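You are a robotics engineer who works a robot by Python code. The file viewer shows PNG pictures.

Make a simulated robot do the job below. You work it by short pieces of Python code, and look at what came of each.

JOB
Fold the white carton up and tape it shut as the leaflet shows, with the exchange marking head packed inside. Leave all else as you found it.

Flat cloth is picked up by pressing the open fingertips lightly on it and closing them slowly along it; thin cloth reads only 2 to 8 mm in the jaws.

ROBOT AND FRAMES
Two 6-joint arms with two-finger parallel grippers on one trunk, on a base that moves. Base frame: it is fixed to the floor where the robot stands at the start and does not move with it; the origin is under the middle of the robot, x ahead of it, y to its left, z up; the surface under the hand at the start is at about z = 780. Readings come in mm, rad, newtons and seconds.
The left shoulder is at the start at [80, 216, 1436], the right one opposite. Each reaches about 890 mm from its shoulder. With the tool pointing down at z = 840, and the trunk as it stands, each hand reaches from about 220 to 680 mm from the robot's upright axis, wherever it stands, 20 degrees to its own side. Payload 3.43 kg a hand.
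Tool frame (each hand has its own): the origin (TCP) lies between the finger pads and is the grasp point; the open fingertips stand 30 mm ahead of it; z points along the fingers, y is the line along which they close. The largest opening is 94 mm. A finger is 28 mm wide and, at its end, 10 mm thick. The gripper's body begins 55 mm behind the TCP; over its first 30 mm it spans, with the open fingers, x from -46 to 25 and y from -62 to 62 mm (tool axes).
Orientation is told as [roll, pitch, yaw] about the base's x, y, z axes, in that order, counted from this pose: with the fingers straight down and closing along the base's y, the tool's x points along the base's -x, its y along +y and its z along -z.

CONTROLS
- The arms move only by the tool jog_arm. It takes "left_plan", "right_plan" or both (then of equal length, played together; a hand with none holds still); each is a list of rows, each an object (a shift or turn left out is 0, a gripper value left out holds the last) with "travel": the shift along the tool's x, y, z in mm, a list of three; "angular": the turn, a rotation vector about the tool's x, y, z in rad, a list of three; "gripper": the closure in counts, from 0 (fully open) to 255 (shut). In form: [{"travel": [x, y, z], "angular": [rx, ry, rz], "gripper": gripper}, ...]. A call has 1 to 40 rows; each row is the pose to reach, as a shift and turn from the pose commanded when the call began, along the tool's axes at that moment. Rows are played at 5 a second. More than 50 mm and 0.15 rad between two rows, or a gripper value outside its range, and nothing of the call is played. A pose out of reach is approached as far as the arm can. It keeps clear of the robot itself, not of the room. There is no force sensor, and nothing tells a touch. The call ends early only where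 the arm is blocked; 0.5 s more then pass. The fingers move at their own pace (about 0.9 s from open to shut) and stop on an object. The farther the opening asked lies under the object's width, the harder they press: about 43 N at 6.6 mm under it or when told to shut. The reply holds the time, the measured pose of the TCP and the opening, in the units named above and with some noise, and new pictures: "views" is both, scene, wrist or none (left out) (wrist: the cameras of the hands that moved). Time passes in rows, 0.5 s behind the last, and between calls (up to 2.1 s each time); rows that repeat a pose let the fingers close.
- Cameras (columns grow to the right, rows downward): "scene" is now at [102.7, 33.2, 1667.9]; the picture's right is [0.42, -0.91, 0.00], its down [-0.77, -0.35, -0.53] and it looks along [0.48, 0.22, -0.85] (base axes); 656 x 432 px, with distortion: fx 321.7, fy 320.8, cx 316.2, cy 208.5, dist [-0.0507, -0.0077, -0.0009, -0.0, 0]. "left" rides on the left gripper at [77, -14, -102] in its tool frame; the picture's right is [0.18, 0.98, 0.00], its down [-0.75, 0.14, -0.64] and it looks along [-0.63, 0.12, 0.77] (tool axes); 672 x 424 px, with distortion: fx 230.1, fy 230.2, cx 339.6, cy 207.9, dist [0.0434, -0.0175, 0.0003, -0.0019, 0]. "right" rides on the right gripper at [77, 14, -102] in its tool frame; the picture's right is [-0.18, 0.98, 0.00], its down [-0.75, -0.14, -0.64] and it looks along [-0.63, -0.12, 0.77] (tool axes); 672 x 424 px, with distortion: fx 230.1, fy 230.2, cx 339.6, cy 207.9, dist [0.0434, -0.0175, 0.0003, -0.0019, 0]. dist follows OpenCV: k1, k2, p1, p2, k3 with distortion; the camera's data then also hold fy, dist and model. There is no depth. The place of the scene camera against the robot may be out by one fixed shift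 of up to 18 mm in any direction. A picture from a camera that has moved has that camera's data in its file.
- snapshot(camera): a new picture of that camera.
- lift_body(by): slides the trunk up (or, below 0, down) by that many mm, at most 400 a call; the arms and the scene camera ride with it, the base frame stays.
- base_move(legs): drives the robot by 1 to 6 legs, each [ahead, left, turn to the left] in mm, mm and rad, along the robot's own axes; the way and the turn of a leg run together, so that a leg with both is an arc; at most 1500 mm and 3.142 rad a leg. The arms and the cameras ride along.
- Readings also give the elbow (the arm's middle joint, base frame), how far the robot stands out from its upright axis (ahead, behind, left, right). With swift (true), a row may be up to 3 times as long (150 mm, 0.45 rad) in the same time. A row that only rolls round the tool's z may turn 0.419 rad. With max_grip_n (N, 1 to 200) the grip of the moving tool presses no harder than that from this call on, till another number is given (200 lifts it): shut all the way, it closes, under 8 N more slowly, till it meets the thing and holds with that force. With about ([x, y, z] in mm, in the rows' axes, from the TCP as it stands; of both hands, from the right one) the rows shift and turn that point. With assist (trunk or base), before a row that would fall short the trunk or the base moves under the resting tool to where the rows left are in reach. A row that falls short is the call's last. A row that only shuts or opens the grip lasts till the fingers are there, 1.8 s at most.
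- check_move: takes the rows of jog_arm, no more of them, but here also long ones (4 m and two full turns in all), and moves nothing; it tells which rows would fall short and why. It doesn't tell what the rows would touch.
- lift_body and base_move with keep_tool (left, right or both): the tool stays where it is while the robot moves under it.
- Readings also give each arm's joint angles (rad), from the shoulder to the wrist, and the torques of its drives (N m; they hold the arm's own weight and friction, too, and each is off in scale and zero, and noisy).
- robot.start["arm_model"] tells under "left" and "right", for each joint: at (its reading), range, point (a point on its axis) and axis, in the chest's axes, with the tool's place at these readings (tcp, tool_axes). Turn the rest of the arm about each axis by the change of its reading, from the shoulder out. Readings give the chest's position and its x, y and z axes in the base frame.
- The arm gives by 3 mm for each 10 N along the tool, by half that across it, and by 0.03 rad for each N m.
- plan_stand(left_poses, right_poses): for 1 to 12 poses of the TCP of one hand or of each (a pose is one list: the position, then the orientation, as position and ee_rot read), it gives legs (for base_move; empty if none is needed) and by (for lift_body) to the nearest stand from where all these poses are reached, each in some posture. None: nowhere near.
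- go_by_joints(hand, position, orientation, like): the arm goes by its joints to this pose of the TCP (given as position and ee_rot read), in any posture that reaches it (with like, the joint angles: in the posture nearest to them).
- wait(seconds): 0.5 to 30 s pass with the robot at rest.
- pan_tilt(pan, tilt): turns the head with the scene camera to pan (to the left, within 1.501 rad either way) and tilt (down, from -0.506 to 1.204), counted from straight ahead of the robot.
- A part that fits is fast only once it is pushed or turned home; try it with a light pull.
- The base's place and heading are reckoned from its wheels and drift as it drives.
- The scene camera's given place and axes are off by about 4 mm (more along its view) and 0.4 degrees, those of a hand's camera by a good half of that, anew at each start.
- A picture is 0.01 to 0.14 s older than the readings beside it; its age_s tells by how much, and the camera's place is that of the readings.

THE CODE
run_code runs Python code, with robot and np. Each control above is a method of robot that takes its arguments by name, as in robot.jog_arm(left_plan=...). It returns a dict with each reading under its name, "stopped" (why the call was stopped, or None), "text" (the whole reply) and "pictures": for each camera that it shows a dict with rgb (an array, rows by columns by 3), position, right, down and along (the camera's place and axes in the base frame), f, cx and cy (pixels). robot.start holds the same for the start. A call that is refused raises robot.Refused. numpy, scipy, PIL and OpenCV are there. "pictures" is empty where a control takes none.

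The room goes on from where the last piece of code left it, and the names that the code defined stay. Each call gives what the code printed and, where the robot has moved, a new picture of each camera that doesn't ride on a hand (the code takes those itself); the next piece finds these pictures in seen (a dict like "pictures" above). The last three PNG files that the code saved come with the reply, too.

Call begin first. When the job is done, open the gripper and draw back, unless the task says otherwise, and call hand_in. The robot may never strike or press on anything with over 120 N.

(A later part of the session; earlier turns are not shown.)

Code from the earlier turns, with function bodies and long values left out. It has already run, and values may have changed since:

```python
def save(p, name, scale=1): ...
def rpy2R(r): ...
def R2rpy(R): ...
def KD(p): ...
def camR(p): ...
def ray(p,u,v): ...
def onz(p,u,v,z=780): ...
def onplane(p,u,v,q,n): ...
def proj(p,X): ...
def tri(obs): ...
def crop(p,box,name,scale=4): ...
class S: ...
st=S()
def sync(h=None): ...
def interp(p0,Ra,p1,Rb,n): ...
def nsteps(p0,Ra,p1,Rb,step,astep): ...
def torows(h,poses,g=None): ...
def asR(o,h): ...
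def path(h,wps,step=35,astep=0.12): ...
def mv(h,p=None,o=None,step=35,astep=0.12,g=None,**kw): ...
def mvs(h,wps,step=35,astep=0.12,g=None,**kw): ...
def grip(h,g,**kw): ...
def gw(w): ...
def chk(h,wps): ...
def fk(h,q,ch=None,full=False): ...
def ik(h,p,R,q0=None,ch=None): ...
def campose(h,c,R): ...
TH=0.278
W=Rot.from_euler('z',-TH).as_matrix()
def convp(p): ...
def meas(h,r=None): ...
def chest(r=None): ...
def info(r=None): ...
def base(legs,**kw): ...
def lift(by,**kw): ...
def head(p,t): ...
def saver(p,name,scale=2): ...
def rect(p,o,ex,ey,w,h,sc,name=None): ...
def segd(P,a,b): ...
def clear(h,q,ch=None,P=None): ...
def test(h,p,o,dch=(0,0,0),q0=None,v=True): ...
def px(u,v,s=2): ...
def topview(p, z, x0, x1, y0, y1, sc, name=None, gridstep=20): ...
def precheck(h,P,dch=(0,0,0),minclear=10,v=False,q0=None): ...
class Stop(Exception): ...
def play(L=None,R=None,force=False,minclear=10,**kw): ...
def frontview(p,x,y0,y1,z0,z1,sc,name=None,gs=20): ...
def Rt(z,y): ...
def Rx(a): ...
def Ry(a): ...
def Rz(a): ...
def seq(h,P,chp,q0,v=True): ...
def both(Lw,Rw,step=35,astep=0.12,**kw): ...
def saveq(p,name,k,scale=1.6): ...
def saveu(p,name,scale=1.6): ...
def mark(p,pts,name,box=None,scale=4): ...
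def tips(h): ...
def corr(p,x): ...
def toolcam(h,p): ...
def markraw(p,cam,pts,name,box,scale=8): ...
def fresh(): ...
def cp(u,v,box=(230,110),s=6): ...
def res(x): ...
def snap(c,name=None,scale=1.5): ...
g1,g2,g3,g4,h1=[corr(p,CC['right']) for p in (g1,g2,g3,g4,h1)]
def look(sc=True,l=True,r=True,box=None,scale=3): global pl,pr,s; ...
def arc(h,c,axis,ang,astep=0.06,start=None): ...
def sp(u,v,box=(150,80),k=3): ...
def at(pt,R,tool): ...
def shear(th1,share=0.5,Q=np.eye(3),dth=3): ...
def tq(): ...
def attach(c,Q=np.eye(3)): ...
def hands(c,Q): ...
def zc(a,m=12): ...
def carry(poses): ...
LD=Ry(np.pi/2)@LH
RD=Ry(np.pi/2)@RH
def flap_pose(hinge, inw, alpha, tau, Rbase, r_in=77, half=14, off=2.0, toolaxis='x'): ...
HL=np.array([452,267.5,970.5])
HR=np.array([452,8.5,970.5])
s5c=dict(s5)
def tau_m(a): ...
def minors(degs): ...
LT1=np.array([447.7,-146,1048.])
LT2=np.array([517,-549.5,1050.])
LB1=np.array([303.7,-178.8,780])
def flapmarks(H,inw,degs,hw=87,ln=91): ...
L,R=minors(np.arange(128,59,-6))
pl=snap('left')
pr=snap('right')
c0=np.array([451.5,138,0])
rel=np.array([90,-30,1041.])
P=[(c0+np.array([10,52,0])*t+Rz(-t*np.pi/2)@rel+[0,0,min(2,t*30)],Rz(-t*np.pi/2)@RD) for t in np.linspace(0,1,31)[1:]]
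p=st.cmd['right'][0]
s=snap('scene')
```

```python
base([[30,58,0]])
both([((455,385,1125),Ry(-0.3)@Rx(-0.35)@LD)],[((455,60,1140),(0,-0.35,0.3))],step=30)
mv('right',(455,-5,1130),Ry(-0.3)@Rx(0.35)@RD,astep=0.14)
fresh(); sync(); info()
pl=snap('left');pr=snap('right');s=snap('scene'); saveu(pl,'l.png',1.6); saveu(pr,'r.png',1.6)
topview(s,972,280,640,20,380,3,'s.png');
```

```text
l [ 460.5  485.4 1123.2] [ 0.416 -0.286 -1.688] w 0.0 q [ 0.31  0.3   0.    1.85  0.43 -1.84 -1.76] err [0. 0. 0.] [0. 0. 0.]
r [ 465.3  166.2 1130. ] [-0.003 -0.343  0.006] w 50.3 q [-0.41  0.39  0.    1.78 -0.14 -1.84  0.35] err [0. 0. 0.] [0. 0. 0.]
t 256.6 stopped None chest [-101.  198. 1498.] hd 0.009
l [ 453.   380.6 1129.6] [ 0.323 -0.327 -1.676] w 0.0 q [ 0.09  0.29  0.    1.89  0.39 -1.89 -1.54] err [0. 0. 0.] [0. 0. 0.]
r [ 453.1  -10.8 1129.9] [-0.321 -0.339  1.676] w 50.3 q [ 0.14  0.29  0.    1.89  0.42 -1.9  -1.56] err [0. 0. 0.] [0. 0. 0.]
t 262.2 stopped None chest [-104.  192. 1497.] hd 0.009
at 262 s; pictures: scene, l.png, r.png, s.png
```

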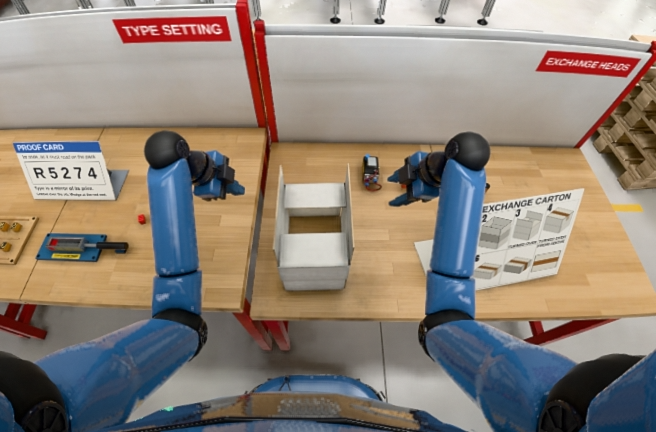

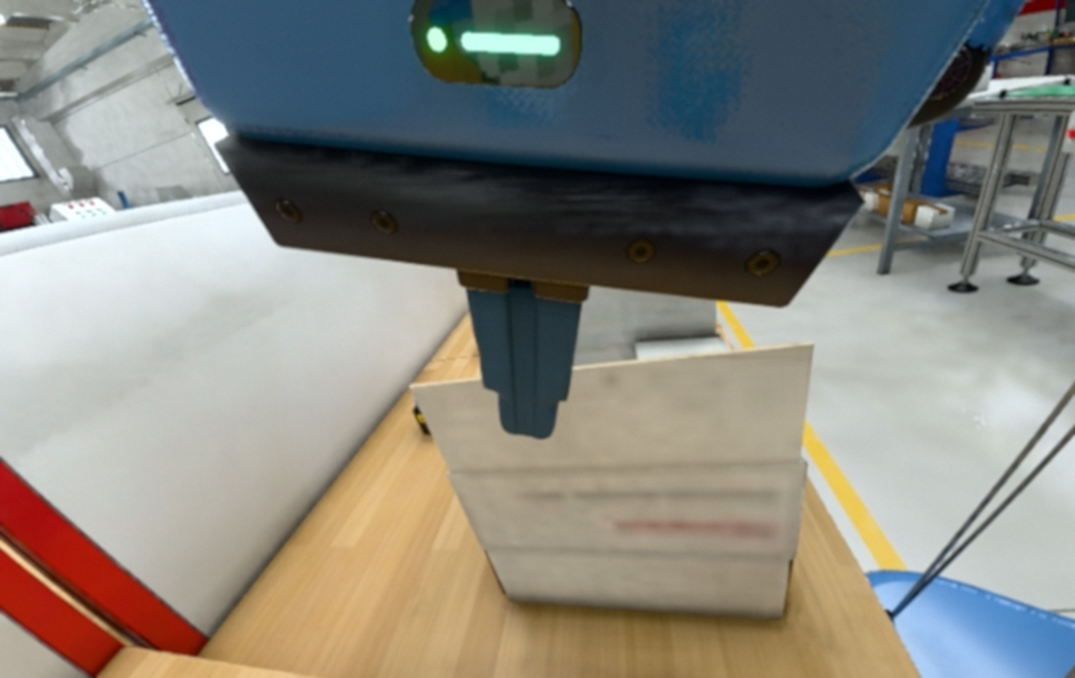

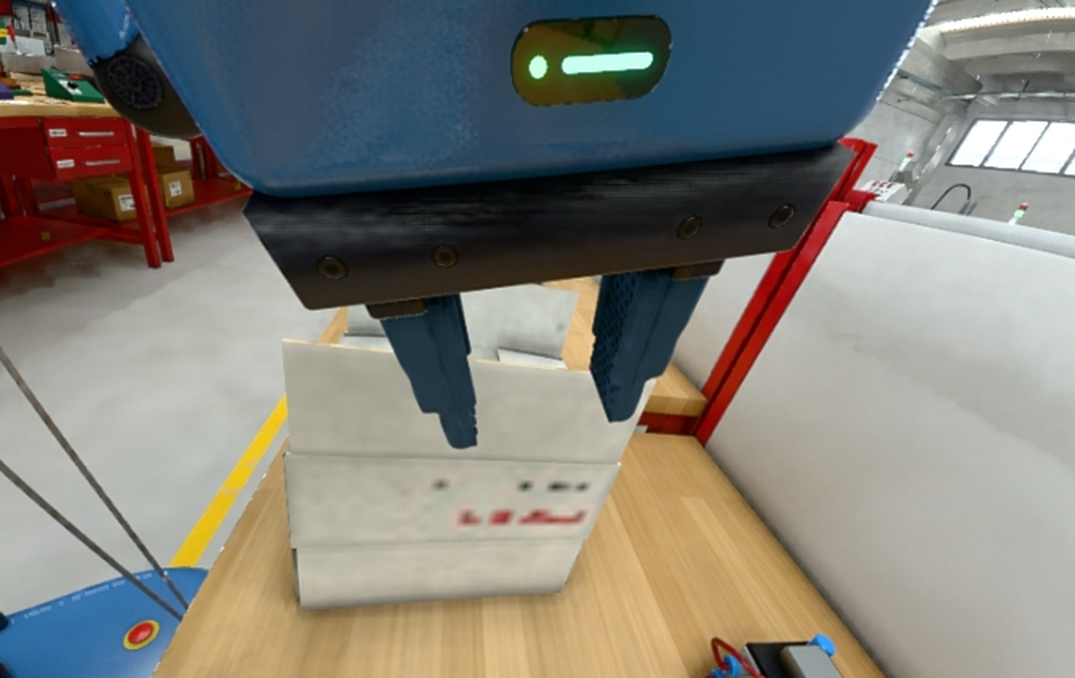

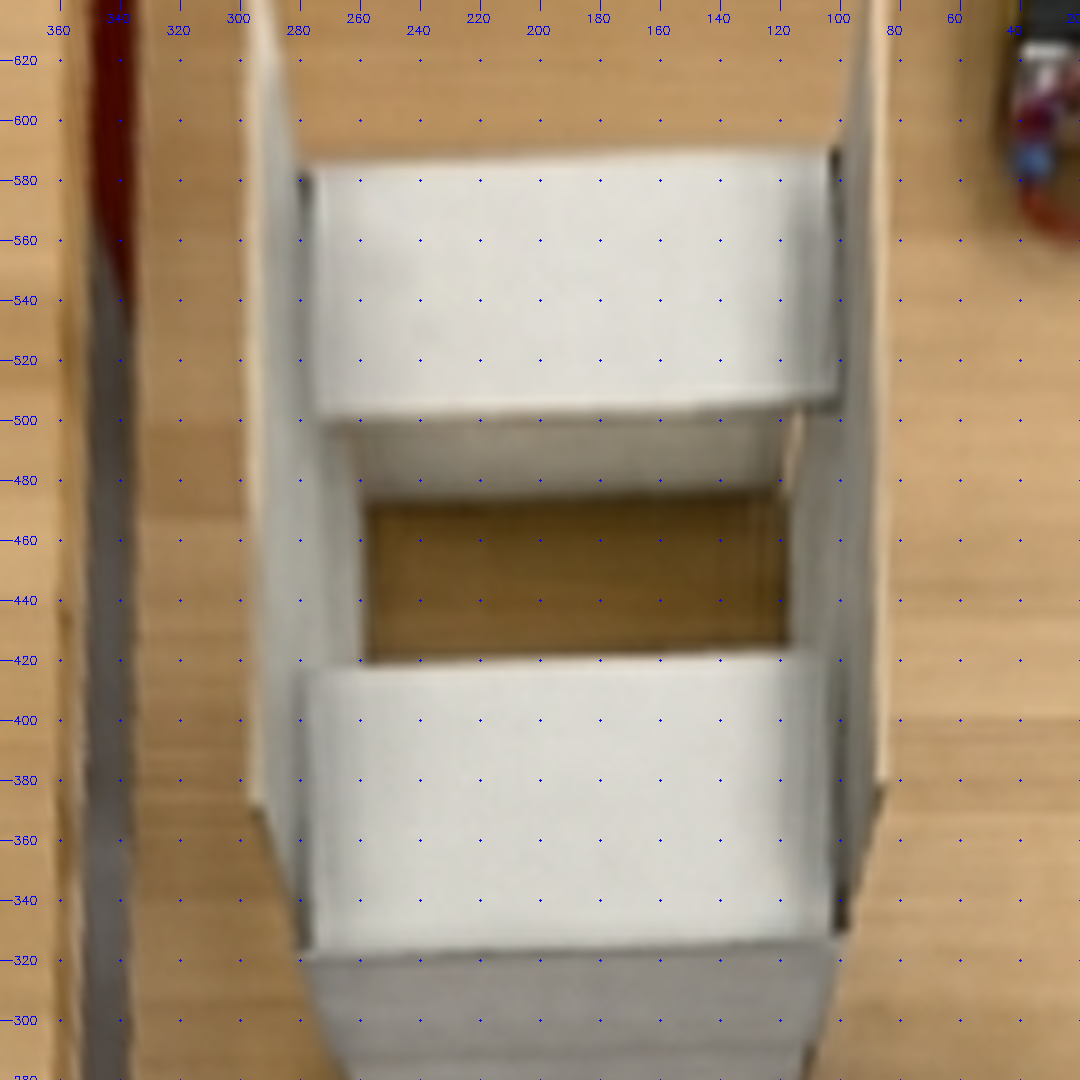

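```python
HL=np.array([452,280.5,974.]);HR=np.array([458,98.,974.])
def majors(degs):
    A=np.radians(degs); f=lambda a: Ry(-np.interp(np.degrees(a),[0,50,90],[0.2,0.15,0.1]))
    t=lambda a: np.interp(np.degrees(a),[0,60,100],[0.4,0.55,0.55])
    return [flap_pose(HL,(0,-1,0),a,t(a),f(a)@LD,r_in=78) for a in A],[flap_pose(HR,(0,1,0),a,t(a),f(a)@RD,r_in=78) for a in A]
L,R=majors([-12])
both([(L[0][0]+[0,0,35],L[0][1]),L[0]],[(R[0][0]+[0,0,35],R[0][1]),R[0]],step=15,gl=255,gr=255); info()
L,R=majors(np.arange(-8,61,4)); play(L=L,R=R); info()
s=snap('scene'); crop(s,(230,130,400,310),'s0.png',5)
L,R=majors(np.arange(63,91,3)); play(L=L,R=R); fresh(); info(); tq()
look(box=(230,130,400,310),scale=5,l=False)
```

```text
l [ 446.2  322.6 1070.2] [ 0.197 -0.395 -1.576] w 0.0 q [-0.02  0.26  0.    1.75  0.39 -1.77 -1.4 ] err [ 0.1 -0.4 -1.3] [ 0.005  0.003 -0.006]
r [ 450.8   57.7 1071.8] [-0.201 -0.397  1.576] w 0.1 q [-0.    0.26  0.    1.74  0.39 -1.77 -1.4 ] err [-1.2  2.2  0.3] [-0.003 -0.001  0.005]
t 265.0 stopped None chest [-104.  192. 1497.] hd 0.009
l [ 447.2  243.6 1033.9] [ 0.131 -0.552 -1.57 ] w 0.0 q [-0.13  0.27  0.    1.57  0.52 -1.6  -1.33] err [-0.7  1.8  0.5] [-0.002  0.006 -0.003]
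r [ 453.5  135.1 1036.5] [-0.142 -0.548  1.577] w 0.1 q [-0.12  0.28  0.    1.56  0.52 -1.61 -1.34] err [-0.4 -1.6  3.1] [-0.002 -0.004  0.004]
t 269.1 stopped None chest [-104.  192. 1498.] hd 0.009
l [ 447.9  235.1 1011.3] [ 0.106 -0.552 -1.575] w 0.0 q [-0.15  0.29  0.    1.47  0.52 -1.56 -1.35] err [-1.1  0.9  2.5] [-0.002 -0.005 -0.001]
r [ 454.5  144.3 1011.6] [-0.107 -0.55   1.578] w 0.1 q [-0.13  0.3   0.    1.46  0.52 -1.56 -1.36] err [-0.5 -0.   2.8] [ 0.    -0.006  0.004]
t 272.0 stopped None chest [-105.  191. 1498.] hd 0.009
tq L [-2.23, 12.02, 1.06, 3.76, 0.46, -0.29, 0.08] R [-1.22, 13.6, 0.35, 5.72, 0.25, 0.79, -0.06]
at 272 s; pictures: scene, s0.png, r.png, s.png
```

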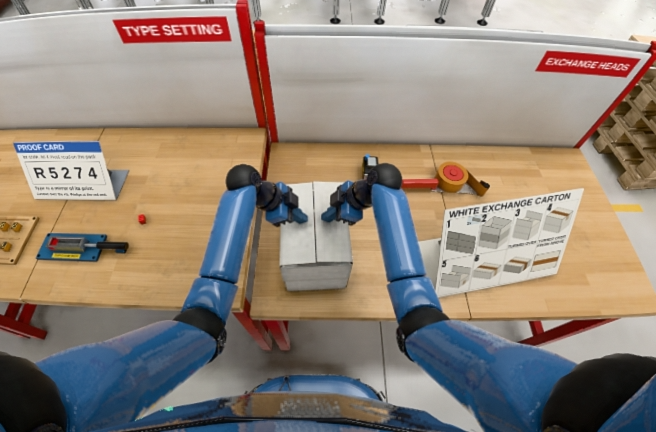

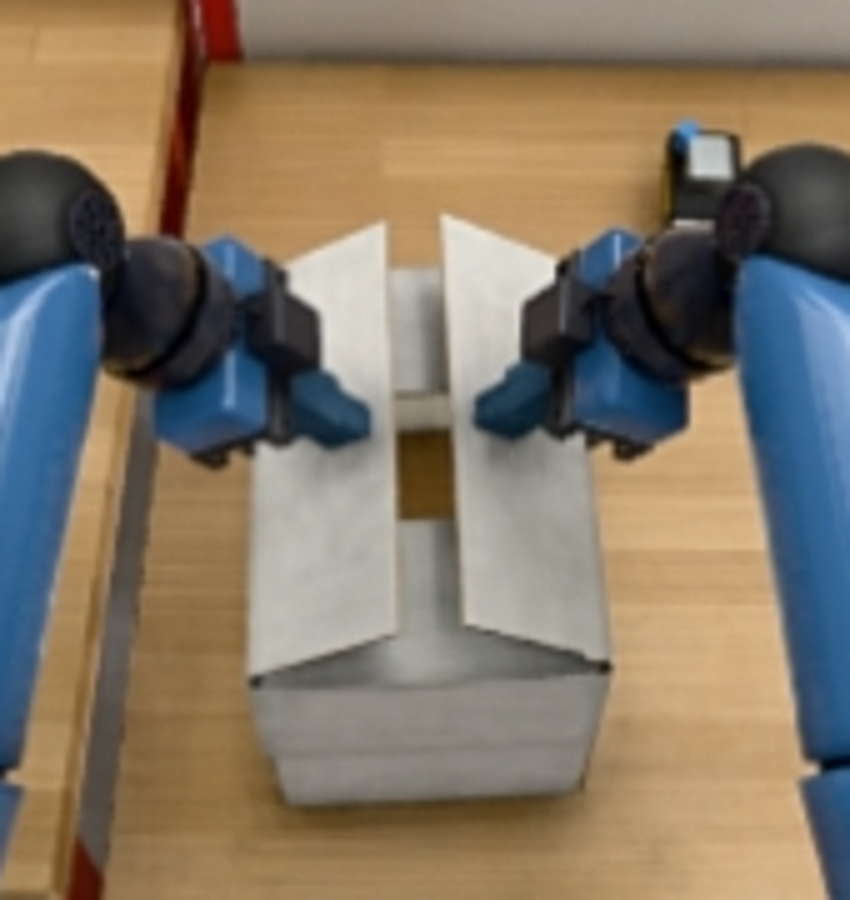

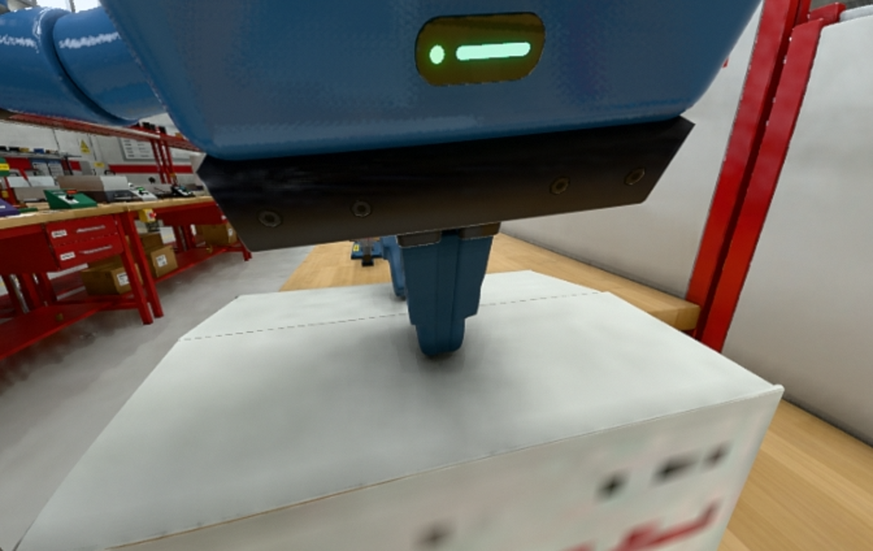

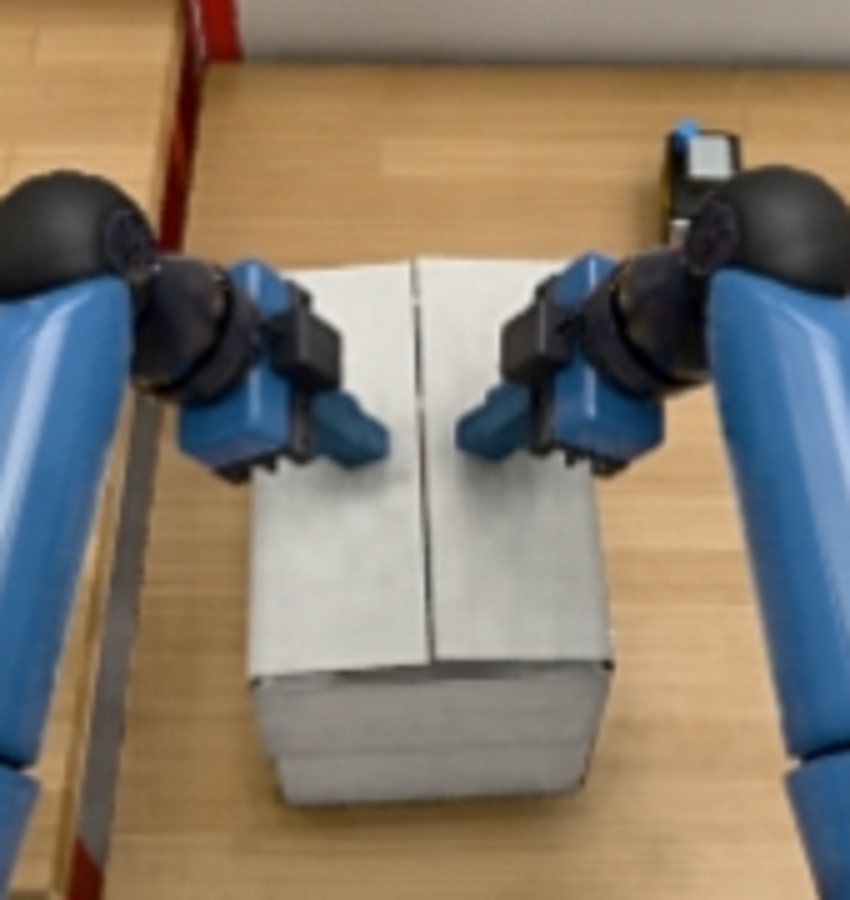

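```python
L,R=majors([92,94,96]); play(L=L,R=R); fresh(); info()
both([(L[-1][0]+[3,0,0],None)],[(R[-1][0]+[-3,0,0],None)],step=1); fresh(); info(); tq()
s=snap('scene'); topview(s,976,280,640,20,380,3,'s0.png');
HL=HL+[3,0,0];HR=HR-[3,0,0]
L,R=majors(np.arange(92,30,-5)); play(L=L,R=R)
both([((450,330,1110),Ry(-0.3)@Rx(-0.35)@LD)],[((450,45,1110),Ry(-0.3)@Rx(0.35)@RD)],step=20); fresh(); info()
look(box=(230,130,400,310),scale=5,l=False,r=False)
```

```text
l [ 448.2  233.3 1006.3] [ 0.106 -0.552 -1.575] w 0.0 q [-0.15  0.29  0.    1.45  0.52 -1.54 -1.36] err [-0.8 -0.9  2.8] [-0.002 -0.005 -0.001]
r [ 452.7  144.5 1007.5] [-0.107 -0.55   1.577] w 0.1 q [-0.13  0.3   0.    1.45  0.52 -1.54 -1.37] err [-2.3  0.2  4. ] [ 0.    -0.006  0.003]
t 273.4 stopped None chest [-105.  191. 1498.] hd 0.009
l [ 449.6  234.1 1006.3] [ 0.097 -0.552 -1.572] w 0.0 q [-0.15  0.3   0.    1.44  0.53 -1.55 -1.36] err [-2.4 -0.1  2.8] [-0.002  0.003 -0.003]
r [ 451.7  145.4 1007.1] [-0.116 -0.551  1.578] w 0.1 q [-0.13  0.29  0.    1.46  0.52 -1.54 -1.37] err [-0.4  1.2  3.6] [ 0.001 -0.014 -0.001]
t 274.9 stopped None chest [-106.  191. 1498.] hd 0.009
tq L [-0.01, 13.92, 0.83, 3.73, -0.44, 0.91, 0.07] R [-0.84, 11.53, 0.13, 5.45, 0.41, -0.54, 0.11]
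l [ 449.6  331.4 1108.9] [ 0.314 -0.339 -1.677] w 0.0 q [-0.02  0.26  0.    1.86  0.36 -1.81 -1.47] err [-0.4  1.4 -1.1] [-0.005  0.004 -0.   ]
r [ 449.5   43.3 1110. ] [-0.322 -0.331  1.687] w 0.1 q [ 0.01  0.26  0.    1.88  0.36 -1.82 -1.49] err [-0.5 -1.7 -0. ] [-0.002 -0.004  0.007]
t 279.8 stopped None chest [-103.  192. 1499.] hd 0.009
at 280 s; pictures: scene, s0.png, s.png
```

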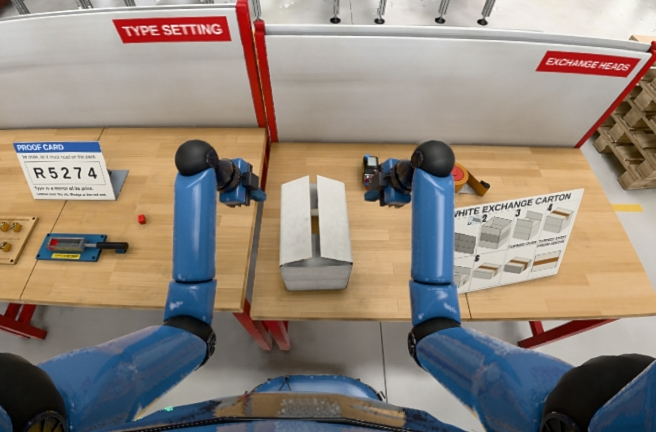

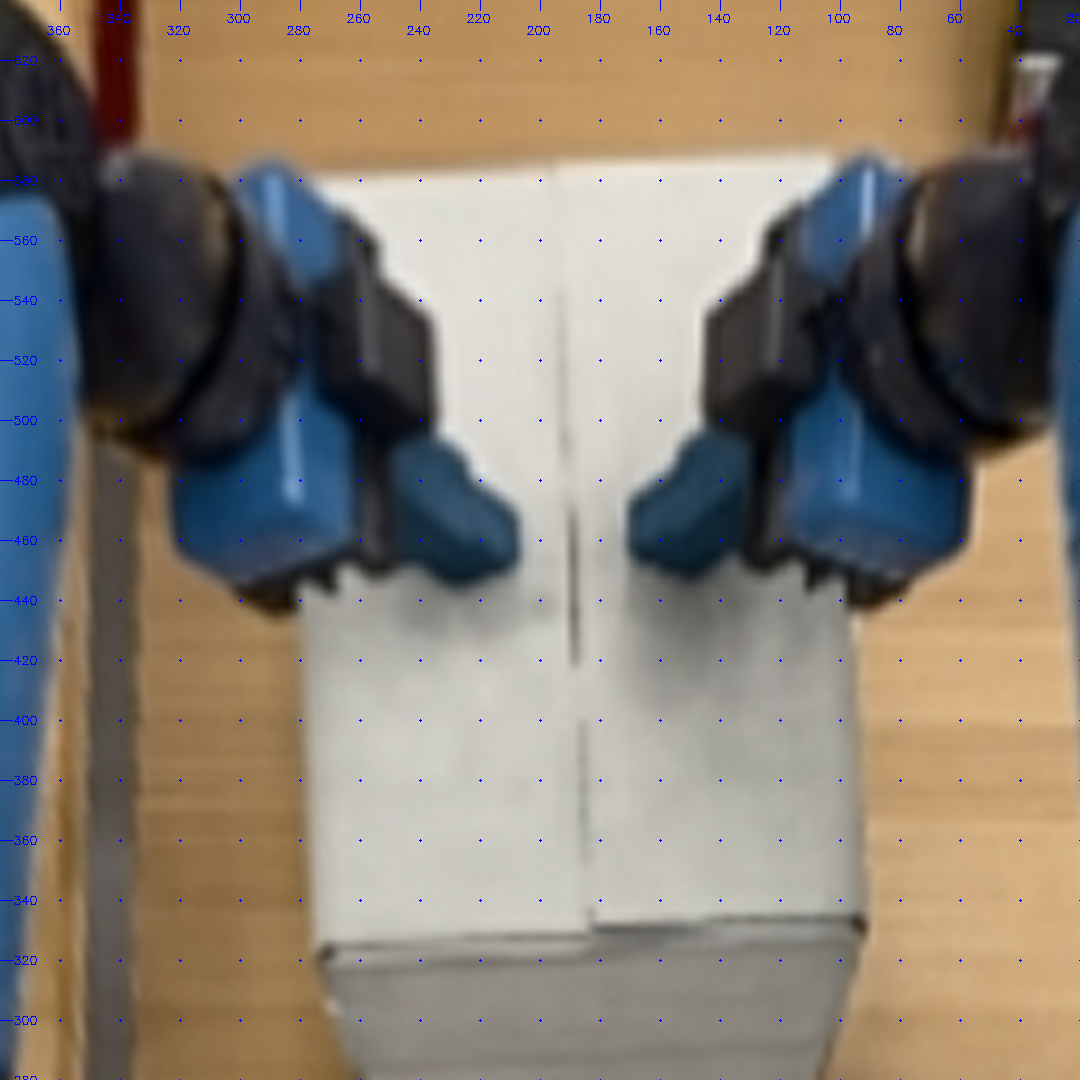

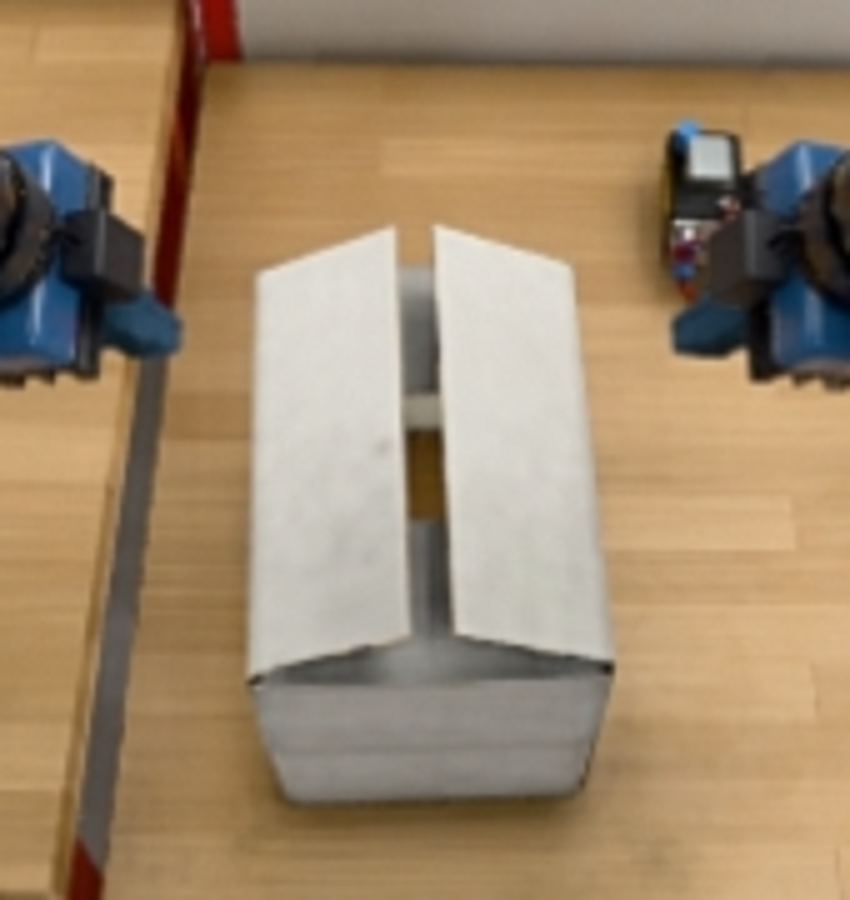

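```python
print('feet',onz(s5c,548/2,668/2,0),onz(s5c,512/2,668/2,0), 'leg top',onplane(s5c,520/2,600/2,(280,0,0),(1,0,0)))
print('base outline',[np.round(onz(s5c,u/2,v/2,300)-[-168,130,0]) for u,v in ((510,775),(560,752),(640,752))])
print('handle end top',tri([(g1,*px(345,712)),(g2,*px(165,682)),(h1,*px(897,560))]))
print('handle end bottom near',tri([(g1,*px(362,766)),(g2,*px(186,764)),(h1,*px(900,613))]))
print('handle root top far',tri([(g1,*px(594,650)),(g2,*px(505,608)),(h1,*px(1112,513))]))
print('roller top',tri([(g1,*px(921,647)),(g2,*px(932,594)),(g3,*px(578,746)),(g4,*px(750,523))]))
topview(g1,822,660,800,-440,-90,3.8,'t1.png');
best=[]
for bx,by in ((0,0),(30,0),(0,60),(-20,100),(40,-40)):
  for yaw in (0,0.2,0.4):
    for cz in (1300,1350,1400,1450):
        ch=(np.array([bx,by,cz],float),Rz(yaw))
        q,ep,er,m=ik('right',np.array([718,-228,806.]),RD,[0.2,0.9,0,0.6,0,-1.4,-1.6],ch)
        if ep<1 and q[3]>0.32: best.append((min(clear('right',q,ch).values()),bx,by,yaw,cz,np.round(q,2)))
for b in sorted(best,key=lambda b:-b[0])[:10]: print(b)
```

```text
feet [283.238 334.779   0.   ] [282.143 426.673   0.   ] leg top [280.    316.727 596.031]
base outline [array([188., 227., 300.]), array([231., 132., 300.]), array([232., -26., 300.])]
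handle end top (array([ 720.48 , -120.162,  823.285]), [1.4, 1.6, 0.6])
handle end bottom near (array([ 703.889, -121.133,  795.403]), [1.4, 1.2, 0.7])
handle root top far (array([ 723.727, -247.014,  826.281]), [1.3, 1.1, 0.3])
roller top (array([ 691.192, -415.805,  831.407]), [0.7, 0.7, 0.2, 0.1])
(61, 40, -40, 0.4, 1450, array([ 0.44,  0.69,  0.  ,  0.4 , -0.  , -1.08, -1.61]))
(31, 40, -40, 0.2, 1400, array([ 0.19,  0.75,  0.  ,  0.45, -0.  , -1.2 , -1.56]))
(0, 30, 0, 0.4, 1400, array([ 0.51,  0.59,  0.  ,  0.74, -0.  , -1.34, -1.68]))
(-13, 0, 60, 0.4, 1350, array([ 0.61,  0.72,  0.  ,  0.68, -0.  , -1.4 , -1.78]))
(-13, 40, -40, 0.4, 1400, array([ 0.44,  0.53,  0.  ,  0.85, -0.  , -1.38, -1.61]))
(-23, 30, 0, 0.2, 1350, array([ 0.26,  0.69,  0.  ,  0.73, -0.  , -1.42, -1.63]))
(-26, 30, 0, 0, 1300, array([ 0.02,  0.86,  0.  ,  0.57, -0.  , -1.43, -1.59]))
(-27, 0, 0, 0.4, 1350, array([ 0.51,  0.67,  0.  ,  0.77, -0.  , -1.44, -1.68]))
(-30, -20, 100, 0.4, 1300, array([ 0.67,  0.82,  0.  ,  0.65, -0.  , -1.47, -1.84]))
(-31, 0, 60, 0.2, 1300, array([ 0.35,  0.83,  0.  ,  0.63, -0.  , -1.46, -1.72]))
at 280 s; pictures: t1.png
```

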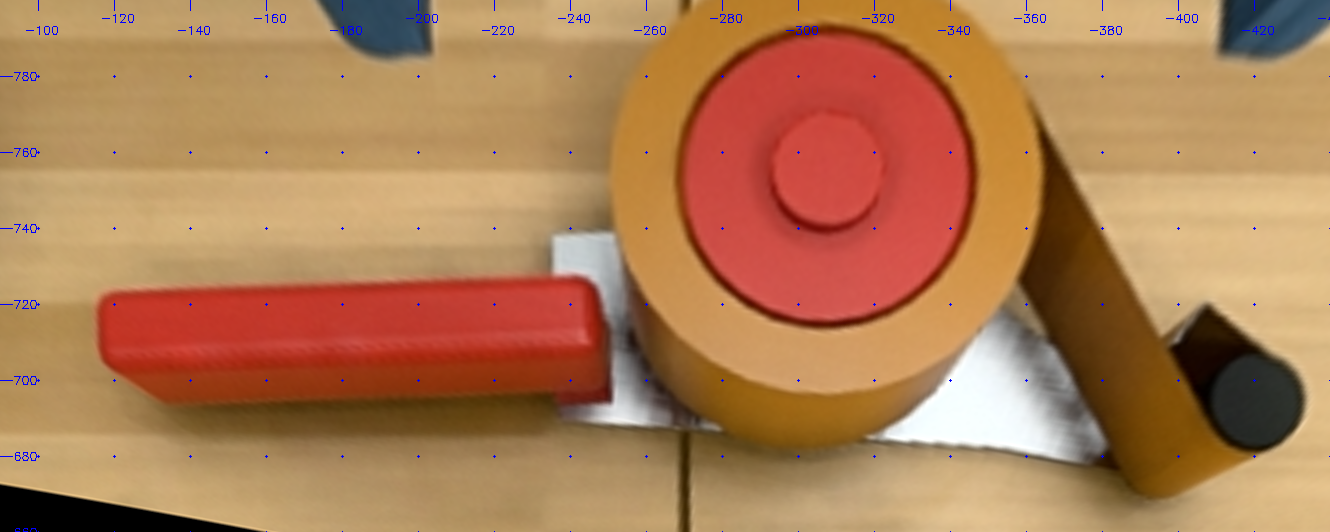

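```python
# gun frame: columns (a,b,c); origin on the roller's axis at mid width
def gunR(phi,t=(-1,0,0)):
    t=np.array(t,float); up=np.array([0,0,1.])
    a=up*np.cos(phi)+t*np.sin(phi); b=-t*np.cos(phi)+up*np.sin(phi); c=np.cross(b,a)
    return np.array([a,b,c]).T
G0=np.array([[0,1,0],[1,0,0],[0,0,1.]]).T; O0=np.array([691.2,-415.8,807.3])
def tape_path(xf,xn,ys,zt):
    return [((xf+40,ys,zt-60),-15),((xf+12,ys,zt-60),-15),((xf+12,ys,zt),-15),((xf,ys,zt+12),-5),(((xf+xn)/2,ys,zt+12),0),((xn,ys,zt+12),10),((xn-12,ys,zt),52),((xn-12,ys,zt-60),55),((xn-12,ys,zt-60),25)]
for name,Rg,q0 in (('cam to roller',RD,[0,0.6,0,1,-1.3,-1.5,1]),('cam to handle end',LD,[0,0.6,0,1,-1.3,-1.5,-2])):
    tp=G0.T@(np.array([717,-225,830.5])-O0); tR=G0.T@Rg
    P=[(np.array(o)+gunR(np.radians(f))@tp,gunR(np.radians(f))@tR) for o,f in tape_path(587,324,189,977)]
    for chp in ((-60,190,1400),(-60,230,1480)):
        print(name,chp,tp); seq('right',P,chp,q0)
```

```text
cam to roller (-60, 190, 1400) [190.8  25.8  23.2]
r [ 701.  166. 1095.] [ 0.02  1.05  0.    0.22  1.55 -1.49 -1.61] e 43.0 m 0.18 elb [ 412. -222. -149.] wr [ 704. -227. -279.] cl 129
r [ 673.  166. 1095.] [ 0.02  1.03  0.    0.22  1.56 -1.53 -1.63] e 25.6 m 0.18 elb [ 410. -222. -154.] wr [ 699. -228. -289.] cl 122
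r [ 673.  166. 1155.] [ 0.02  1.11  0.    0.22  1.56 -1.57 -1.55] e 9.7 m 0.18 elb [ 421. -223. -128.] wr [ 720. -229. -240.] cl 155
r [ 629.  166. 1177.] [ 0.02  0.82  0.    0.86  1.57 -1.59 -1.38] e 0.0 m 0.41 elb [ 370. -222. -220.] wr [ 689. -229. -223.] cl 116
r [ 481.  166. 1180.] [ 0.03  0.35  0.    1.67  1.58 -1.6  -1.11] e 0.0 m 0.41 elb [ 240. -220. -327.] wr [ 541. -229. -220.] cl 102
r [ 316.  166. 1181.] [ 0.05 -0.07  0.    2.23  1.6  -1.61 -1.16] e 0.0 m 0.34 elb [  92. -216. -364.] wr [ 376. -229. -219.] cl 151
r [ 178.  166. 1115.] [ 0.09 -0.55  0.    2.37  1.59 -1.65 -2.23] e 0.0 m 0.19 elb [ -78. -202. -328.] wr [ 237. -229. -285.] cl 228
r [ 171.  166. 1048.] [ 0.09 -0.58  0.    2.17  1.57 -1.66 -2.51] e 0.0 m 0.35 elb [ -87. -201. -324.] wr [ 230. -229. -352.] cl 207
r [ 255.  166. 1101.] [ 0.06 -0.32  0.    2.18  1.59 -1.63 -1.71] e 0.0 m 0.38 elb [   0. -211. -355.] wr [ 315. -229. -299.] cl 160
cam to roller (-60, 230, 1480) [190.8  25.8  23.2]
r [ 701.  166. 1095.] [ 0.08  0.96  0.    0.22  1.52 -1.49 -1.71] e 68.8 m 0.18 elb [ 396. -240. -179.] wr [ 674. -262. -336.] cl 150
r [ 673.  166. 1095.] [ 0.08  0.94  0.    0.22  1.52 -1.53 -1.73] e 52.3 m 0.18 elb [ 393. -241. -184.] wr [ 667. -264. -346.] cl 140
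r [ 673.  166. 1155.] [ 0.08  1.01  0.    0.22  1.53 -1.57 -1.66] e 32.8 m 0.18 elb [ 405. -243. -162.] wr [ 690. -266. -304.] cl 174
r [ 629.  166. 1177.] [ 0.09  0.96  0.    0.33  1.55 -1.65 -1.77] e 0.0 m 0.29 elb [ 396. -243. -178.] wr [ 689. -269. -303.] cl 167
r [ 481.  166. 1180.] [ 0.12  0.31  0.    1.48  1.6  -1.68 -1.35] e 0.0 m 0.32 elb [ 225. -233. -333.] wr [ 541. -269. -300.] cl 108
r [ 316.  166. 1181.] [ 0.18 -0.13  0.    2.03  1.63 -1.74 -1.42] e 0.0 m 0.27 elb [  68. -214. -364.] wr [ 376. -269. -299.] cl 151
r [ 178.  166. 1115.] [ 0.33 -0.53  0.    2.11  1.57 -1.9  -2.47] e 0.0 m 0.11 elb [ -64. -167. -331.] wr [ 237. -269. -365.] cl 228
r [ 171.  166. 1048.] [ 0.34 -0.51  0.    1.88  1.5  -1.91 -2.74] e 0.0 m 0.1 elb [ -56. -167. -334.] wr [ 230. -269. -432.] cl 207
r [ 255.  166. 1101.] [ 0.22 -0.32  0.    1.93  1.58 -1.79 -1.96] e 0.0 m 0.21 elb [   4. -198. -356.] wr [ 315. -269. -379.] cl 160
cam to handle end (-60, 190, 1400) [190.8  25.8  23.2]
r [ 701.  166. 1095.] [ 0.02  1.05  0.    0.22 -1.59  1.49 -1.61] e 43.2 m 0.18 elb [ 412. -222. -149.] wr [ 704. -227. -280.] cl 129
r [ 673.  166. 1095.] [ 0.02  1.03  0.    0.22 -1.58  1.53 -1.63] e 25.8 m 0.18 elb [ 410. -222. -154.] wr [ 699. -228. -289.] cl 121
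r [ 673.  166. 1155.] [ 0.02  1.11  0.    0.22 -1.58  1.57 -1.55] e 9.9 m 0.18 elb [ 421. -223. -128.] wr [ 720. -229. -240.] cl 155
r [ 629.  166. 1177.] [ 0.02  0.82  0.    0.86 -1.57  1.59 -1.38] e 0.0 m 0.41 elb [ 370. -222. -220.] wr [ 689. -229. -223.] cl 116
r [ 481.  166. 1180.] [ 0.03  0.35  0.    1.67 -1.56  1.6  -1.11] e 0.0 m 0.41 elb [ 240. -220. -327.] wr [ 541. -229. -220.] cl 102
r [ 316.  166. 1181.] [ 0.05 -0.07  0.    2.23 -1.55  1.61 -1.16] e 0.0 m 0.34 elb [  92. -216. -364.] wr [ 376. -229. -219.] cl 150
r [ 178.  166. 1115.] [ 0.09 -0.55  0.    2.37 -1.55  1.65 -2.23] e 0.0 m 0.19 elb [ -78. -202. -328.] wr [ 238. -229. -285.] cl 227
r [ 171.  166. 1048.] [ 0.09 -0.58  0.    2.17 -1.57  1.66 -2.5 ] e 0.0 m 0.35 elb [ -87. -201. -324.] wr [ 231. -229. -352.] cl 207
r [ 255.  166. 1101.] [ 0.06 -0.32  0.    2.18 -1.55  1.63 -1.71] e 0.0 m 0.38 elb [   1. -211. -355.] wr [ 315. -229. -299.] cl 159
cam to handle end (-60, 230, 1480) [190.8  25.8  23.2]
r [ 701.  166. 1095.] [ 0.08  0.96  0.    0.22 -1.62  1.49 -1.71] e 69.0 m 0.18 elb [ 396. -240. -179.] wr [ 674. -262. -336.] cl 149
r [ 673.  166. 1095.] [ 0.08  0.94  0.    0.22 -1.62  1.53 -1.73] e 52.5 m 0.18 elb [ 393. -241. -184.] wr [ 667. -264. -347.] cl 140
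r [ 673.  166. 1155.] [ 0.08  1.01  0.    0.22 -1.61  1.57 -1.66] e 33.0 m 0.18 elb [ 405. -243. -162.] wr [ 690. -266. -304.] cl 173
r [ 629.  166. 1177.] [ 0.09  0.96  0.    0.31 -1.6   1.65 -1.78] e 0.0 m 0.28 elb [ 397. -244. -176.] wr [ 689. -269. -303.] cl 168
r [ 481.  166. 1180.] [ 0.12  0.31  0.    1.48 -1.55  1.68 -1.35] e 0.0 m 0.32 elb [ 226. -233. -333.] wr [ 541. -269. -300.] cl 108
r [ 316.  166. 1181.] [ 0.18 -0.13  0.    2.03 -1.51  1.74 -1.42] e 0.0 m 0.27 elb [  68. -214. -364.] wr [ 376. -269. -299.] cl 150
r [ 178.  166. 1115.] [ 0.33 -0.53  0.    2.11 -1.57  1.9  -2.47] e 0.0 m 0.11 elb [ -63. -167. -331.] wr [ 238. -269. -365.] cl 227
r [ 171.  166. 1048.] [ 0.34 -0.51  0.    1.88 -1.64  1.9  -2.74] e 0.0 m 0.1 elb [ -56. -167. -334.] wr [ 231. -269. -432.] cl 207
r [ 255.  166. 1101.] [ 0.22 -0.32  0.    1.93 -1.56  1.79 -1.96] e 0.0 m 0.21 elb [   4. -198. -356.] wr [ 315. -269. -379.] cl 159
at 280 s; pictures: none, as the robot has not moved
```

```python
both([((420,380,1160),Ry(-0.55)@Rx(-0.2)@LD)],[((480,20,1200),Ry(-0.65)@RD)],step=30,gr=gw(55))
def pose2d():
    x,y,h=st.last['robot x, y, heading']; p=W@np.array([x,y,0]); return p[0],p[1],h-TH
print(pose2d())
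base([[0,-232,0],[130,0,0],[0,0,0.39]]); print(pose2d())
head(-0.45,1.0)
```

```text
(np.float64(-102.39055813020211), np.float64(189.99393044459524), 0.008999999999999952)
l [ 447.2  324.3 1158.3] [ 0.555 -0.172 -1.301] w 0.0 q [ 0.04  0.12  0.    2.19  0.23 -1.77 -1.57] err [0. 0. 0.] [0. 0. 0.]
r [ 633.9   12.7 1202.3] [-0.652  0.003  1.951] w 55.3 q [-0.11  0.27  0.    2.11 -0.08 -1.73 -1.49] err [0. 0. 0.] [0. 0. 0.]
t 286.9 stopped None chest [  31.  -44. 1498.] hd 0.383
(np.float64(28.92868451041373), np.float64(-47.669185146139725), 0.383)
at 288 s; pictures: scene
```

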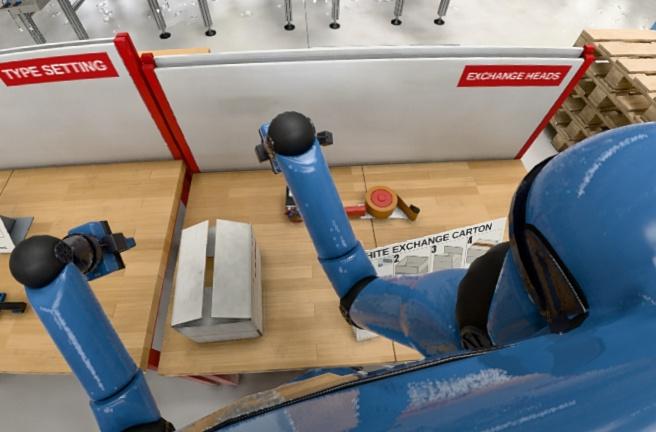

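```python
fresh(); sync(); s=snap('scene')
mark(s,[(691.2,-415.8,831.4),(748.5,-306.6,835),LT2,LT1,LB1],'s.png',(320,160,540,360),5)
for dz in (0,-30,-50,-70):
    print(dz)
    for p,o in (((720,-150,1130),Ry(-0.4)@RD),((720,-228,1000),Ry(-0.1)@RD),((718,-228,920),RD),((718,-228,830),RD)): test('right',p,o,(0,0,dz))
```

```text
0
r [ 720 -150 1130] q [ 0.24  0.39  0.    1.75 -0.06 -1.75 -1.45] err 0.0 0.0 margin 0.26 elbow [ 356. -191. 1178.] {'up': 98, 'fore': 105, 'hand': 215, 'cam': 230, 'fing': 224}
r [ 720 -228 1000] q [ 0.41  0.46  0.    1.27  0.   -1.63 -1.6 ] err 0.0 0.0 margin 0.38 elbow [ 380. -220. 1191.] {'up': 98, 'fore': 91, 'hand': 184, 'cam': 189, 'fing': 194}
r [ 718 -228  920] q [ 0.41  0.56  0.    0.85 -0.   -1.41 -1.6 ] err 0.0 0.0 margin 0.6 elbow [ 410. -220. 1212.] {'up': 107, 'fore': 89, 'hand': 188, 'cam': 191, 'fing': 208}
r [ 718 -228  830] q [ 0.41  0.75  0.    0.22 -0.   -0.94 -1.6 ] err 17.8 0.03 margin 0.18 elbow [ 459. -222. 1258.] {'up': 145, 'fore': 100, 'hand': 168, 'cam': 187, 'fing': 227}
-30
r [ 720 -150 1130] q [ 0.24  0.43  0.    1.79 -0.06 -1.83 -1.45] err 0.0 0.0 margin 0.18 elbow [ 368. -189. 1155.] {'up': 72, 'fore': 81, 'hand': 215, 'cam': 230, 'fing': 224}
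r [ 720 -228 1000] q [ 0.41  0.47  0.    1.35  0.   -1.72 -1.6 ] err 0.0 0.0 margin 0.29 elbow [ 383. -220. 1162.] {'up': 73, 'fore': 68, 'hand': 184, 'cam': 189, 'fing': 194}
r [ 718 -228  920] q [ 0.41  0.54  0.    0.99 -0.   -1.53 -1.6 ] err 0.0 0.0 margin 0.48 elbow [ 402. -220. 1176.] {'up': 75, 'fore': 62, 'hand': 188, 'cam': 191, 'fing': 208}
r [ 718 -228  830] q [ 0.41  0.78  0.    0.22 -0.   -1.   -1.6 ] err 2.3 0.004 margin 0.18 elbow [ 468. -222. 1239.] {'up': 125, 'fore': 95, 'hand': 185, 'cam': 204, 'fing': 243}
-50
r [ 720 -150 1130] q [ 0.24  0.46  0.    1.82 -0.06 -1.88 -1.46] err 0.0 0.0 margin 0.13 elbow [ 377. -188. 1140.] {'up': 55, 'fore': 65, 'hand': 215, 'cam': 230, 'fing': 224}
r [ 720 -228 1000] q [ 0.41  0.48  0.    1.39  0.   -1.77 -1.6 ] err 0.0 0.0 margin 0.23 elbow [ 385. -220. 1144.] {'up': 56, 'fore': 53, 'hand': 184, 'cam': 189, 'fing': 194}
r [ 718 -228  920] q [ 0.41  0.53  0.    1.07 -0.   -1.6  -1.6 ] err 0.0 0.0 margin 0.41 elbow [ 400. -220. 1154.] {'up': 57, 'fore': 45, 'hand': 188, 'cam': 191, 'fing': 208}
r [ 718 -228  830] q [ 0.41  0.65  0.    0.55 -0.   -1.2  -1.6 ] err 0.0 0.0 margin 0.52 elbow [ 435. -221. 1183.] {'up': 72, 'fore': 52, 'hand': 188, 'cam': 207, 'fing': 245}
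-70
r [ 720 -150 1130] q [ 0.24  0.49  0.    1.84 -0.06 -1.93 -1.46] err 0.0 0.0 margin 0.07 elbow [ 387. -186. 1127.] {'up': 38, 'fore': 48, 'hand': 215, 'cam': 230, 'fing': 224}
r [ 720 -228 1000] q [ 0.41  0.49  0.    1.44  0.   -1.83 -1.6 ] err 0.0 0.0 margin 0.18 elbow [ 389. -220. 1127.] {'up': 40, 'fore': 39, 'hand': 184, 'cam': 189, 'fing': 194}
r [ 718 -228  920] q [ 0.41  0.52  0.    1.14 -0.   -1.66 -1.6 ] err 0.0 0.0 margin 0.35 elbow [ 398. -220. 1133.] {'up': 40, 'fore': 28, 'hand': 188, 'cam': 191, 'fing': 208}
r [ 718 -228  830] q [ 0.41  0.6   0.    0.72 -0.   -1.32 -1.6 ] err 0.0 0.0 margin 0.69 elbow [ 420. -221. 1150.] {'up': 45, 'fore': 25, 'hand': 188, 'cam': 207, 'fing': 245}
at 289 s; pictures: scene, s.png
```

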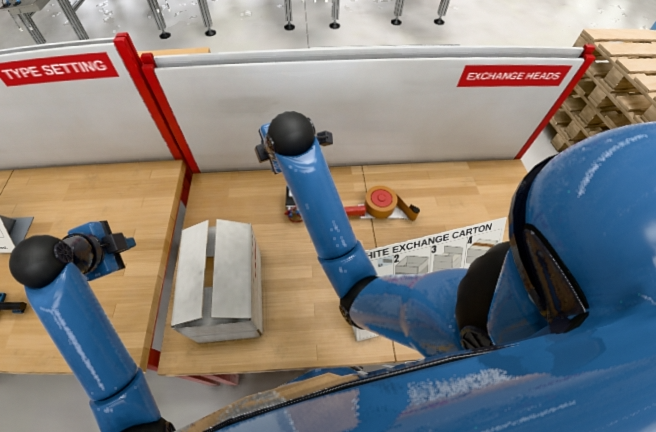

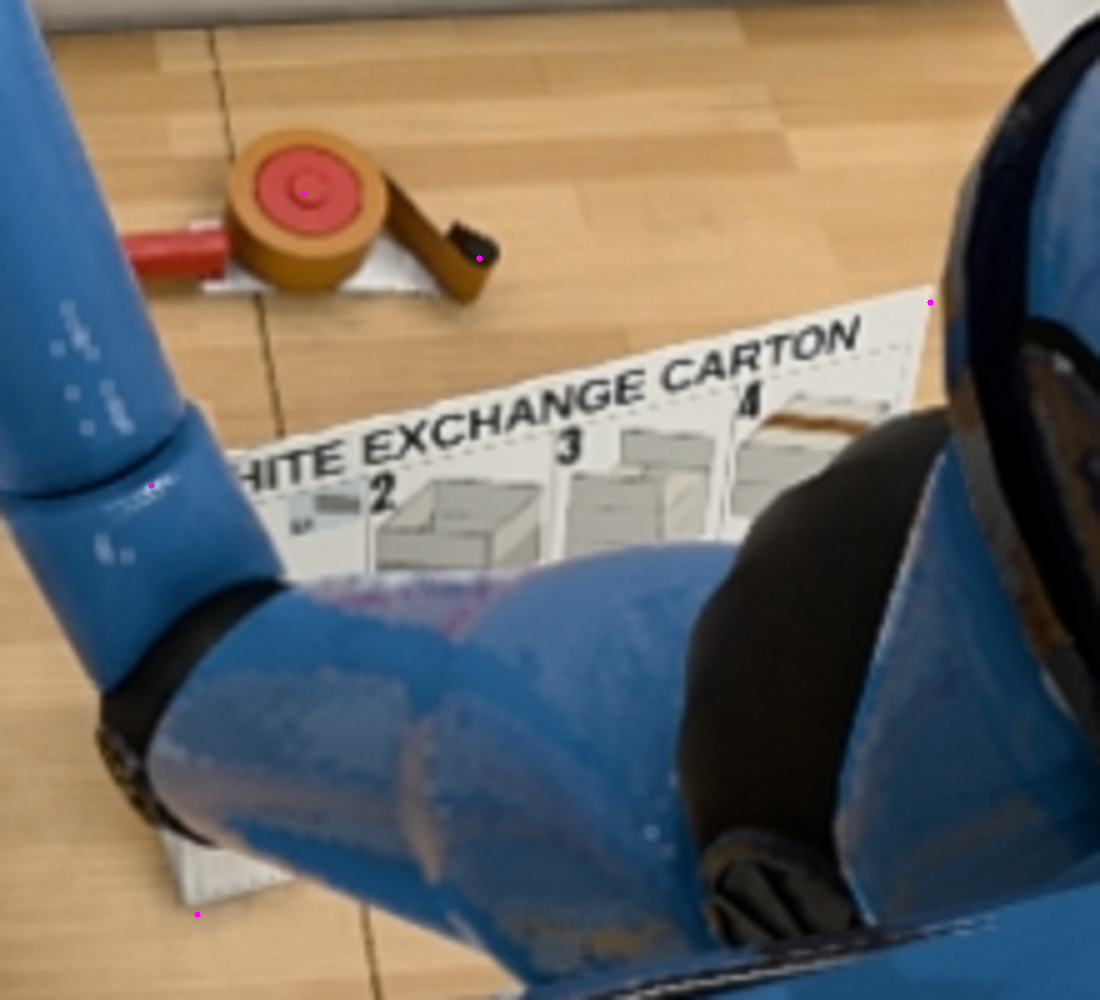

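```python
mvs('right',[((720,-150,1150),Ry(-0.45)@RD),((720,-228,1020),Ry(-0.1)@RD)],step=35)
lift(-42)
mv('right',(718,-330,930),RD,step=25); fresh(); k1=snap('right')
mv('right',(718,-228,885),RD,step=25); fresh(); sync('right'); info(); k2=snap('right')
topview(k1,825,660,800,-420,-90,4,'t1.png',10); topview(k2,825,660,780,-320,-90,5,'t2.png',10);
```

```text
l [ 446.5  324.1 1116.7] [ 0.556 -0.169 -1.302] w 0.0 q [ 0.04  0.12  0.    2.19  0.23 -1.77 -1.57] err [0. 0. 0.] [0. 0. 0.]
r [ 718.  -230.6  980.4] [-0.102  0.004  1.575] w 55.3 q [ 0.41  0.46  0.    1.34  0.   -1.7  -1.6 ] err [0. 0. 0.] [0. 0. 0.]
t 292.6 stopped None chest [  31.  -45. 1457.] hd 0.383
l [ 447.4  326.3 1116.4] [ 0.554 -0.171 -1.302] w 0.0 q [ 0.04  0.12  0.    2.19  0.23 -1.77 -1.57] err [ 0.9  2.2 -0.3] [-0.002  0.001 -0.   ]
r [ 716.9 -226.3  883.1] [0.001 0.    1.565] w 55.3 q [ 0.41  0.55  0.    0.89  0.   -1.44 -1.59] err [0. 0. 0.] [0. 0. 0.]
t 296.5 stopped None chest [  31.  -46. 1457.] hd 0.383
at 296 s; pictures: scene, t1.png, t2.png
```

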